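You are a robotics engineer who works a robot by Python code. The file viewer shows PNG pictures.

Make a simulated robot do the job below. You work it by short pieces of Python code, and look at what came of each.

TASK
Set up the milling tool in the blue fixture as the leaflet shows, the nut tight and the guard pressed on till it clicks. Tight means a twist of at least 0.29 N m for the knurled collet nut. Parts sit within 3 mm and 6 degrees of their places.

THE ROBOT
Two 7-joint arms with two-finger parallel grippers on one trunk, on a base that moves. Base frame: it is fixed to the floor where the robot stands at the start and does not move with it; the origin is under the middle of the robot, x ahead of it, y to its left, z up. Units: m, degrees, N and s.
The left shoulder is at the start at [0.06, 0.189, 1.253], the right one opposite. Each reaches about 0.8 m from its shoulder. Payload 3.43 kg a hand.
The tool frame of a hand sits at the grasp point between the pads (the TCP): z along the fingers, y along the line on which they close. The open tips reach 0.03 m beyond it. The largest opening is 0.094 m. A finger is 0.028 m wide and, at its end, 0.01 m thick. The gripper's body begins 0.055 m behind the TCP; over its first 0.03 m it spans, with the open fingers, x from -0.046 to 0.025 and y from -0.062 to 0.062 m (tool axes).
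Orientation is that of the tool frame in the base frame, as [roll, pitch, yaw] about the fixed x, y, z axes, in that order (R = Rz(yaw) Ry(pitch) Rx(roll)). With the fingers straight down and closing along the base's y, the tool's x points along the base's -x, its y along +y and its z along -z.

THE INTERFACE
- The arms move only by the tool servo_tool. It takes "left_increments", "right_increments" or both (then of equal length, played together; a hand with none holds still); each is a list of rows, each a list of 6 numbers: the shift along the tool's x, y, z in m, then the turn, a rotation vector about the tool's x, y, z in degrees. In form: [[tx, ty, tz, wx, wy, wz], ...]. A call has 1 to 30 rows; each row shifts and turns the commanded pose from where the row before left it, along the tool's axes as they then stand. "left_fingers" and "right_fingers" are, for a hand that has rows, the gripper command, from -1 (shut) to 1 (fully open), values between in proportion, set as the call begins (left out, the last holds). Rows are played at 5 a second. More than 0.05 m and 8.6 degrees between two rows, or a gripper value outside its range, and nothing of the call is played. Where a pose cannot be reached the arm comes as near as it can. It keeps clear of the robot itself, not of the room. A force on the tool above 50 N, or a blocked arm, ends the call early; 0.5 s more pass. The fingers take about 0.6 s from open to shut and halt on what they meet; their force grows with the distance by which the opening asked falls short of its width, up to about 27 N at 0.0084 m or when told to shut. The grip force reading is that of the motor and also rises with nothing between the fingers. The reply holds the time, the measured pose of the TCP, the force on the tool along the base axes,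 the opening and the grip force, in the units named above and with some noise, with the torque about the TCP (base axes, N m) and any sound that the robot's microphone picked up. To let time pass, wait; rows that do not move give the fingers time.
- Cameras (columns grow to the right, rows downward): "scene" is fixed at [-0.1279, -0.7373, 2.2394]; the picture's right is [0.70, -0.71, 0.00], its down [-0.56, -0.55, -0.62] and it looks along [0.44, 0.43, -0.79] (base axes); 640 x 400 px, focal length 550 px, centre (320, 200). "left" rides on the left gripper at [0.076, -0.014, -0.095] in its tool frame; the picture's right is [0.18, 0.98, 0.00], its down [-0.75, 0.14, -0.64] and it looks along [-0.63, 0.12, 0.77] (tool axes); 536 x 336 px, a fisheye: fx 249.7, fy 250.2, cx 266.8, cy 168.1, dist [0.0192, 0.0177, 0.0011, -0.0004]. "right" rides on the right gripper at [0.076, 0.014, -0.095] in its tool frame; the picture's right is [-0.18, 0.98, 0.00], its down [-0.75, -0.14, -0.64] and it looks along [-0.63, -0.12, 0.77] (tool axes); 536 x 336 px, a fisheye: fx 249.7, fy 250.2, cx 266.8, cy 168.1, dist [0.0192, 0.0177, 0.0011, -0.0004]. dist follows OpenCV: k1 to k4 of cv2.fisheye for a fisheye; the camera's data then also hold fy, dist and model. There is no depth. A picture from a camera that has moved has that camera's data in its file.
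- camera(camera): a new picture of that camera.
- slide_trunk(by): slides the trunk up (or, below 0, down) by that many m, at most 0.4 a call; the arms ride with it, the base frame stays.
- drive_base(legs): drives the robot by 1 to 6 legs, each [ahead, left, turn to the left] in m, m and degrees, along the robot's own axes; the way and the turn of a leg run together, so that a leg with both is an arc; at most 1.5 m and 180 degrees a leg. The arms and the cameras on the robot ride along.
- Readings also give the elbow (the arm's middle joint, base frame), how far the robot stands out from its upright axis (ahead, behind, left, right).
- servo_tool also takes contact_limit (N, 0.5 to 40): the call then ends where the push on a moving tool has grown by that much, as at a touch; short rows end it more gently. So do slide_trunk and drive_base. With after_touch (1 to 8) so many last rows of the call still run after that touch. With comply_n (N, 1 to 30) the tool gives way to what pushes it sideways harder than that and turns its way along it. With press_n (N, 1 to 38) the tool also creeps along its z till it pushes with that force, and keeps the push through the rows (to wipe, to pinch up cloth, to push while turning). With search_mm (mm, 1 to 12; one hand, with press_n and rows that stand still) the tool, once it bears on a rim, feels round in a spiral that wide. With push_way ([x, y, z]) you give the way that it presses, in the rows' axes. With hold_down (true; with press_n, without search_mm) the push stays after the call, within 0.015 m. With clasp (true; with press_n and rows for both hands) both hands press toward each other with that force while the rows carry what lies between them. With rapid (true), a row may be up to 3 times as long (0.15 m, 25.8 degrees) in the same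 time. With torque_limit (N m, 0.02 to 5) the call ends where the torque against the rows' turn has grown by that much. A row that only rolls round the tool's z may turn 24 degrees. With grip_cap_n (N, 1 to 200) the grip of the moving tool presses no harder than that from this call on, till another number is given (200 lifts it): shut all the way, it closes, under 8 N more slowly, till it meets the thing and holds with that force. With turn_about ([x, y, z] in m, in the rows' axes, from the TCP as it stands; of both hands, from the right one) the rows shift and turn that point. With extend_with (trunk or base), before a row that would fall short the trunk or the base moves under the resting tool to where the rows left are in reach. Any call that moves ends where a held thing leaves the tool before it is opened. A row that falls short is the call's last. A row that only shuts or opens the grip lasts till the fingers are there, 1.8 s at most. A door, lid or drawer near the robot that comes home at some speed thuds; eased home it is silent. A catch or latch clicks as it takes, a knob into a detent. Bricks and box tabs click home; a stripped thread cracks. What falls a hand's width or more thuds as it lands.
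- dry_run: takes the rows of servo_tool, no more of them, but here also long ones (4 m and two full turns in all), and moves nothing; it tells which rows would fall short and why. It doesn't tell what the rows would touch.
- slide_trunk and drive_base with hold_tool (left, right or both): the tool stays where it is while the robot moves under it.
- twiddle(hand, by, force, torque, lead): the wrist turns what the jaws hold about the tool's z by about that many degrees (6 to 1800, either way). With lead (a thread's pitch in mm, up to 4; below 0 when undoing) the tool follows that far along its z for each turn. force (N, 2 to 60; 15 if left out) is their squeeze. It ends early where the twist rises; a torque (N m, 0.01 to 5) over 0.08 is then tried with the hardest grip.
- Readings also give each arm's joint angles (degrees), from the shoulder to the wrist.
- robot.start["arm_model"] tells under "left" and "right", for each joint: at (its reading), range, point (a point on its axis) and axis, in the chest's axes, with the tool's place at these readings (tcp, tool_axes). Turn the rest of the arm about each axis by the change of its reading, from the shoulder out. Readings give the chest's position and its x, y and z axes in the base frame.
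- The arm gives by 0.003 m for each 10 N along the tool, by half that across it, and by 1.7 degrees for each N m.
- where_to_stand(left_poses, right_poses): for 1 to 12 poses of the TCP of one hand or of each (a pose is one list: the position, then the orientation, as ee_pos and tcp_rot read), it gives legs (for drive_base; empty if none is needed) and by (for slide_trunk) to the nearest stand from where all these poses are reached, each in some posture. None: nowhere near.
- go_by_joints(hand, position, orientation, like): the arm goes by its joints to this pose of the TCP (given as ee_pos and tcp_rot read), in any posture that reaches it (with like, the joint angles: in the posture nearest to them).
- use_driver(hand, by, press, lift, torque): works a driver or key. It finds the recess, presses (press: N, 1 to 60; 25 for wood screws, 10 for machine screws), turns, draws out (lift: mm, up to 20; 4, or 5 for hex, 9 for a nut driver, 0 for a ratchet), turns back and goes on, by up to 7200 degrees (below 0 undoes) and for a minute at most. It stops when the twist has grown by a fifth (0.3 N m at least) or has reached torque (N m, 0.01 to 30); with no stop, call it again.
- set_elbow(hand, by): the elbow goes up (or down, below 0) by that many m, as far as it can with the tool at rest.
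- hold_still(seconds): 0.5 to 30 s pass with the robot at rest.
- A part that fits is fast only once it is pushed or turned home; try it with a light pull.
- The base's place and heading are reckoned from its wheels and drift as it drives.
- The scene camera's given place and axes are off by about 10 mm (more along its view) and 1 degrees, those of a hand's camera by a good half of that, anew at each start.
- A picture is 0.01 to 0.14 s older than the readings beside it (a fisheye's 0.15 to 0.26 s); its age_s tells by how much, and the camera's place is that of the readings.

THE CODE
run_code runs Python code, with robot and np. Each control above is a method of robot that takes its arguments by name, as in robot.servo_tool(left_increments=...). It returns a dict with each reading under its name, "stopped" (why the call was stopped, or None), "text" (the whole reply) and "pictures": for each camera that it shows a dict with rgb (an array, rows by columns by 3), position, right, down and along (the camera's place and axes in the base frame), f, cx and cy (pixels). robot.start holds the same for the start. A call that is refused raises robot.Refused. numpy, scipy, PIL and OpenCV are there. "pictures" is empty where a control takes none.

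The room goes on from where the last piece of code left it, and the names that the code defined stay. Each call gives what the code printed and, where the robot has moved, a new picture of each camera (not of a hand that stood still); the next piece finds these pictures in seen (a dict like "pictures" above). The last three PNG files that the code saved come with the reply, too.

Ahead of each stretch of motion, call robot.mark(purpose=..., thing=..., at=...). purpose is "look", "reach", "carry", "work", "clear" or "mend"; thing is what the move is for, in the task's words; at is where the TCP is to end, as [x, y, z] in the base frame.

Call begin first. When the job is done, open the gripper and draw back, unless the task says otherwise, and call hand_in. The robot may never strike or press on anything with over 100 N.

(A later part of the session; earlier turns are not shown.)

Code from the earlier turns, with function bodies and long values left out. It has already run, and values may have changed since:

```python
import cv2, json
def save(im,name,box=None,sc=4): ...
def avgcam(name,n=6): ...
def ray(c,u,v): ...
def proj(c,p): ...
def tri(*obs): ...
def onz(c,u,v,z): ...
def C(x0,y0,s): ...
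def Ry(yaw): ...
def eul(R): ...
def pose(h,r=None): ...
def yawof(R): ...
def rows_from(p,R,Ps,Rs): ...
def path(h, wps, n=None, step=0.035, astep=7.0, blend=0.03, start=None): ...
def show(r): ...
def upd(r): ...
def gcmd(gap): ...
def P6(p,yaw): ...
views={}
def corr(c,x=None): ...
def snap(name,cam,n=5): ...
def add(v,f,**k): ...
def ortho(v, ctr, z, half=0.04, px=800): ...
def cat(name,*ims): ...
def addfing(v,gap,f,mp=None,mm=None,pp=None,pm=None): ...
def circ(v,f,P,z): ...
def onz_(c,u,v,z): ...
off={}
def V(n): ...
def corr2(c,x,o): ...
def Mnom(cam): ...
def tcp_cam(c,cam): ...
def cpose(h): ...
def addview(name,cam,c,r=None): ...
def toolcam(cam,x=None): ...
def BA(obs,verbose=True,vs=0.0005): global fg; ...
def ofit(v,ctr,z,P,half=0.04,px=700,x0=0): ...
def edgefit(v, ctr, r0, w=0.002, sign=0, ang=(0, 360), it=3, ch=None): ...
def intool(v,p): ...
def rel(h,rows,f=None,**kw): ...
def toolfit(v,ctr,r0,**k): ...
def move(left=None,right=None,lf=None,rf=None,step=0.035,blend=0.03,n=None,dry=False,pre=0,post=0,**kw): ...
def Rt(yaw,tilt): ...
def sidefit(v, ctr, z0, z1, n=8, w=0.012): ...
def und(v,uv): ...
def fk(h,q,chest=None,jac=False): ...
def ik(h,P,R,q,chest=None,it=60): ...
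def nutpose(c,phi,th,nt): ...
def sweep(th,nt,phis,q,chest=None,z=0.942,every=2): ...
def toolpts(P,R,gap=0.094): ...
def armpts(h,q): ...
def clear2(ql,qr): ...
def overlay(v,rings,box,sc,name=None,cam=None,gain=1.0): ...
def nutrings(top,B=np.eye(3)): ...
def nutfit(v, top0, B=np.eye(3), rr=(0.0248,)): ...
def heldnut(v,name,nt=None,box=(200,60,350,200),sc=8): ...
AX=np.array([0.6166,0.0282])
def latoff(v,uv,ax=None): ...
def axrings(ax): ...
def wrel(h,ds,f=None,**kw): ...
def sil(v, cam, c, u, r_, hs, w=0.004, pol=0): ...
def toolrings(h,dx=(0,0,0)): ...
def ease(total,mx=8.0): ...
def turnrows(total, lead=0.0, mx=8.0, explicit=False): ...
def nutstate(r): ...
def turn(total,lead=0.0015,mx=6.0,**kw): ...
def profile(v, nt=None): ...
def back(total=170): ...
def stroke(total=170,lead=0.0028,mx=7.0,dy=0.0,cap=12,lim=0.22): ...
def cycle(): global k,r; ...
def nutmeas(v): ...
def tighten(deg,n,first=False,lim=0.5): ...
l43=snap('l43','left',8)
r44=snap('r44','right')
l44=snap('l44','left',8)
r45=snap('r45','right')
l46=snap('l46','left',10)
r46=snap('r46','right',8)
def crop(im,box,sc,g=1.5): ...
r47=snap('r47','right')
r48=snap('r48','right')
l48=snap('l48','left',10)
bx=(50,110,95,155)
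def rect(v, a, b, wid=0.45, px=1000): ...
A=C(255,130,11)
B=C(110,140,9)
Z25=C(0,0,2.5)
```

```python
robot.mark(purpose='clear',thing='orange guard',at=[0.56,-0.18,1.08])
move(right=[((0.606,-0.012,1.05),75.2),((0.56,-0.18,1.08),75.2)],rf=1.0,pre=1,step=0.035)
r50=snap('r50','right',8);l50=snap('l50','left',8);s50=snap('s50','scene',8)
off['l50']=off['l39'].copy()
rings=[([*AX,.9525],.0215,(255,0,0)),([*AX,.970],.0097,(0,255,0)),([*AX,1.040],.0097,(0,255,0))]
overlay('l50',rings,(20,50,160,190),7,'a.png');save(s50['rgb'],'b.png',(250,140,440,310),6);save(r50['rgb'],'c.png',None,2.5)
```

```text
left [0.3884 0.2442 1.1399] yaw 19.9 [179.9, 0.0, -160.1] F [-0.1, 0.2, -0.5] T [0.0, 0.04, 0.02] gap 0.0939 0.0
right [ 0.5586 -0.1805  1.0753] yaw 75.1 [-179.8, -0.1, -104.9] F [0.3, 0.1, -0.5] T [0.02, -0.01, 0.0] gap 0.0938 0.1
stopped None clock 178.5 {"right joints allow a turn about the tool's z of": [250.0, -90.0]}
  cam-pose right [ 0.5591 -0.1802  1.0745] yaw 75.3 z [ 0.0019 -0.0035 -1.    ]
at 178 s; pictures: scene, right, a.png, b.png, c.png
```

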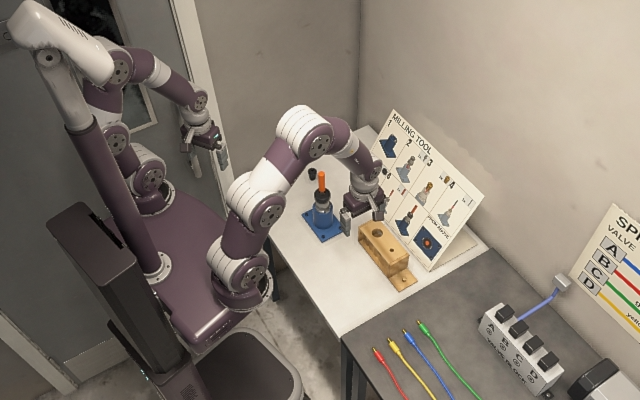

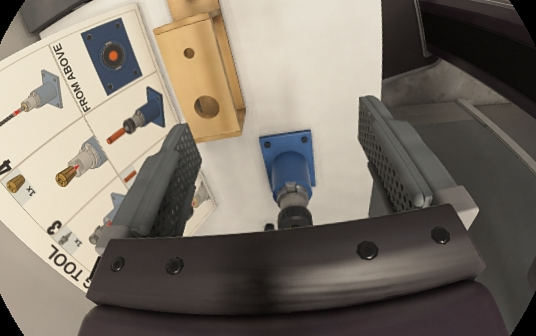

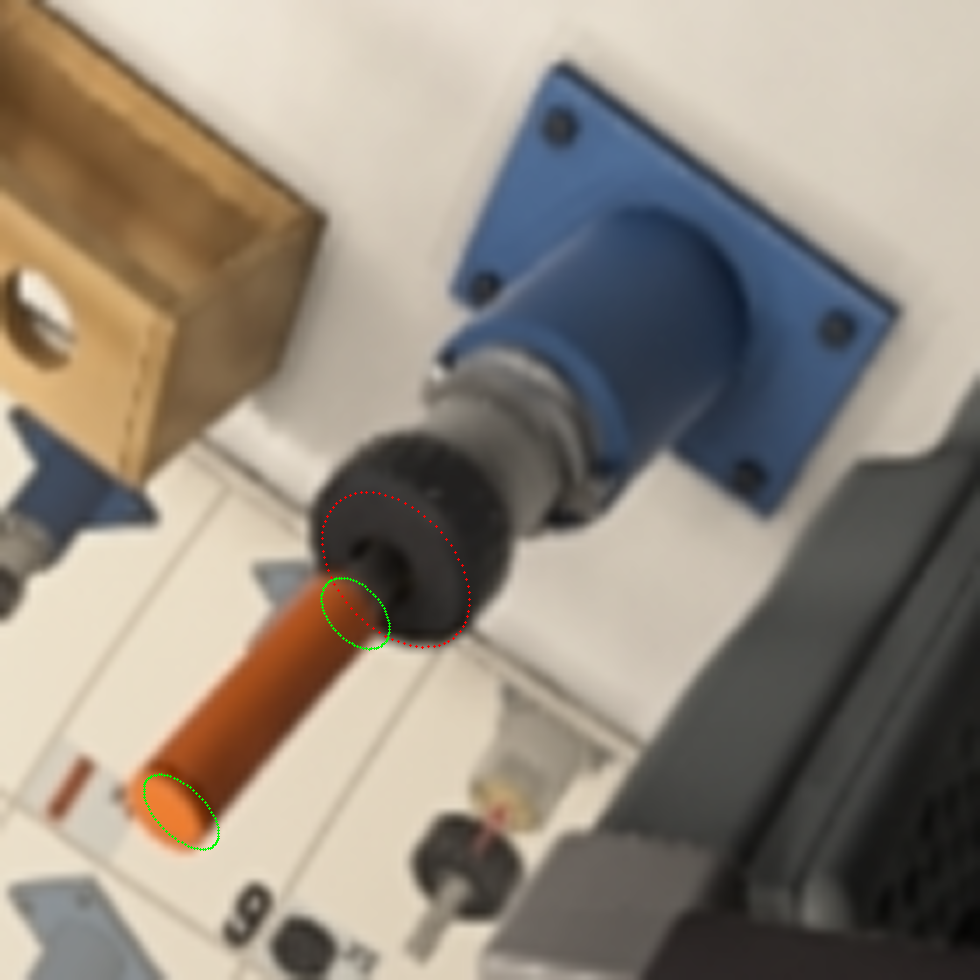

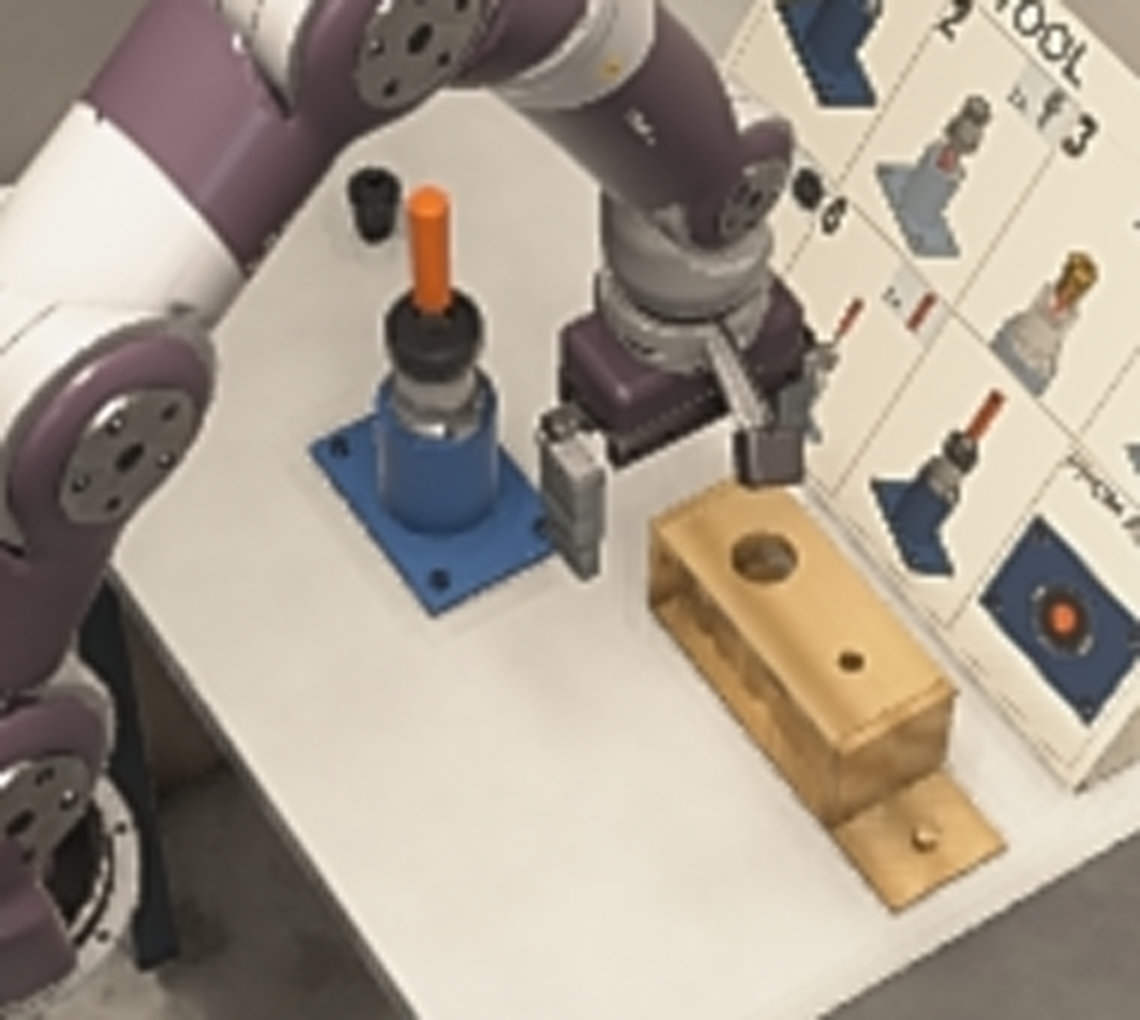

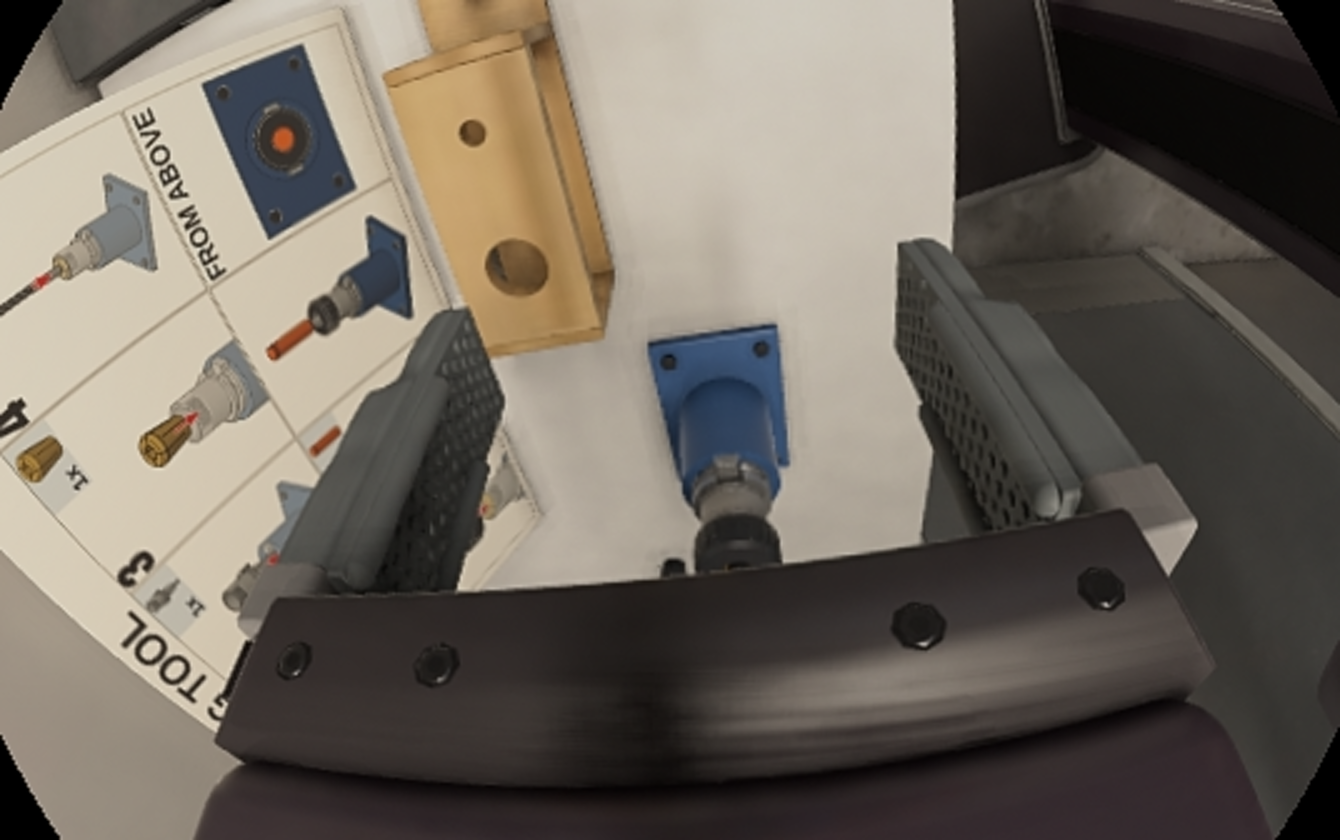

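Request:
hand_in()

```text
Handed in.
```

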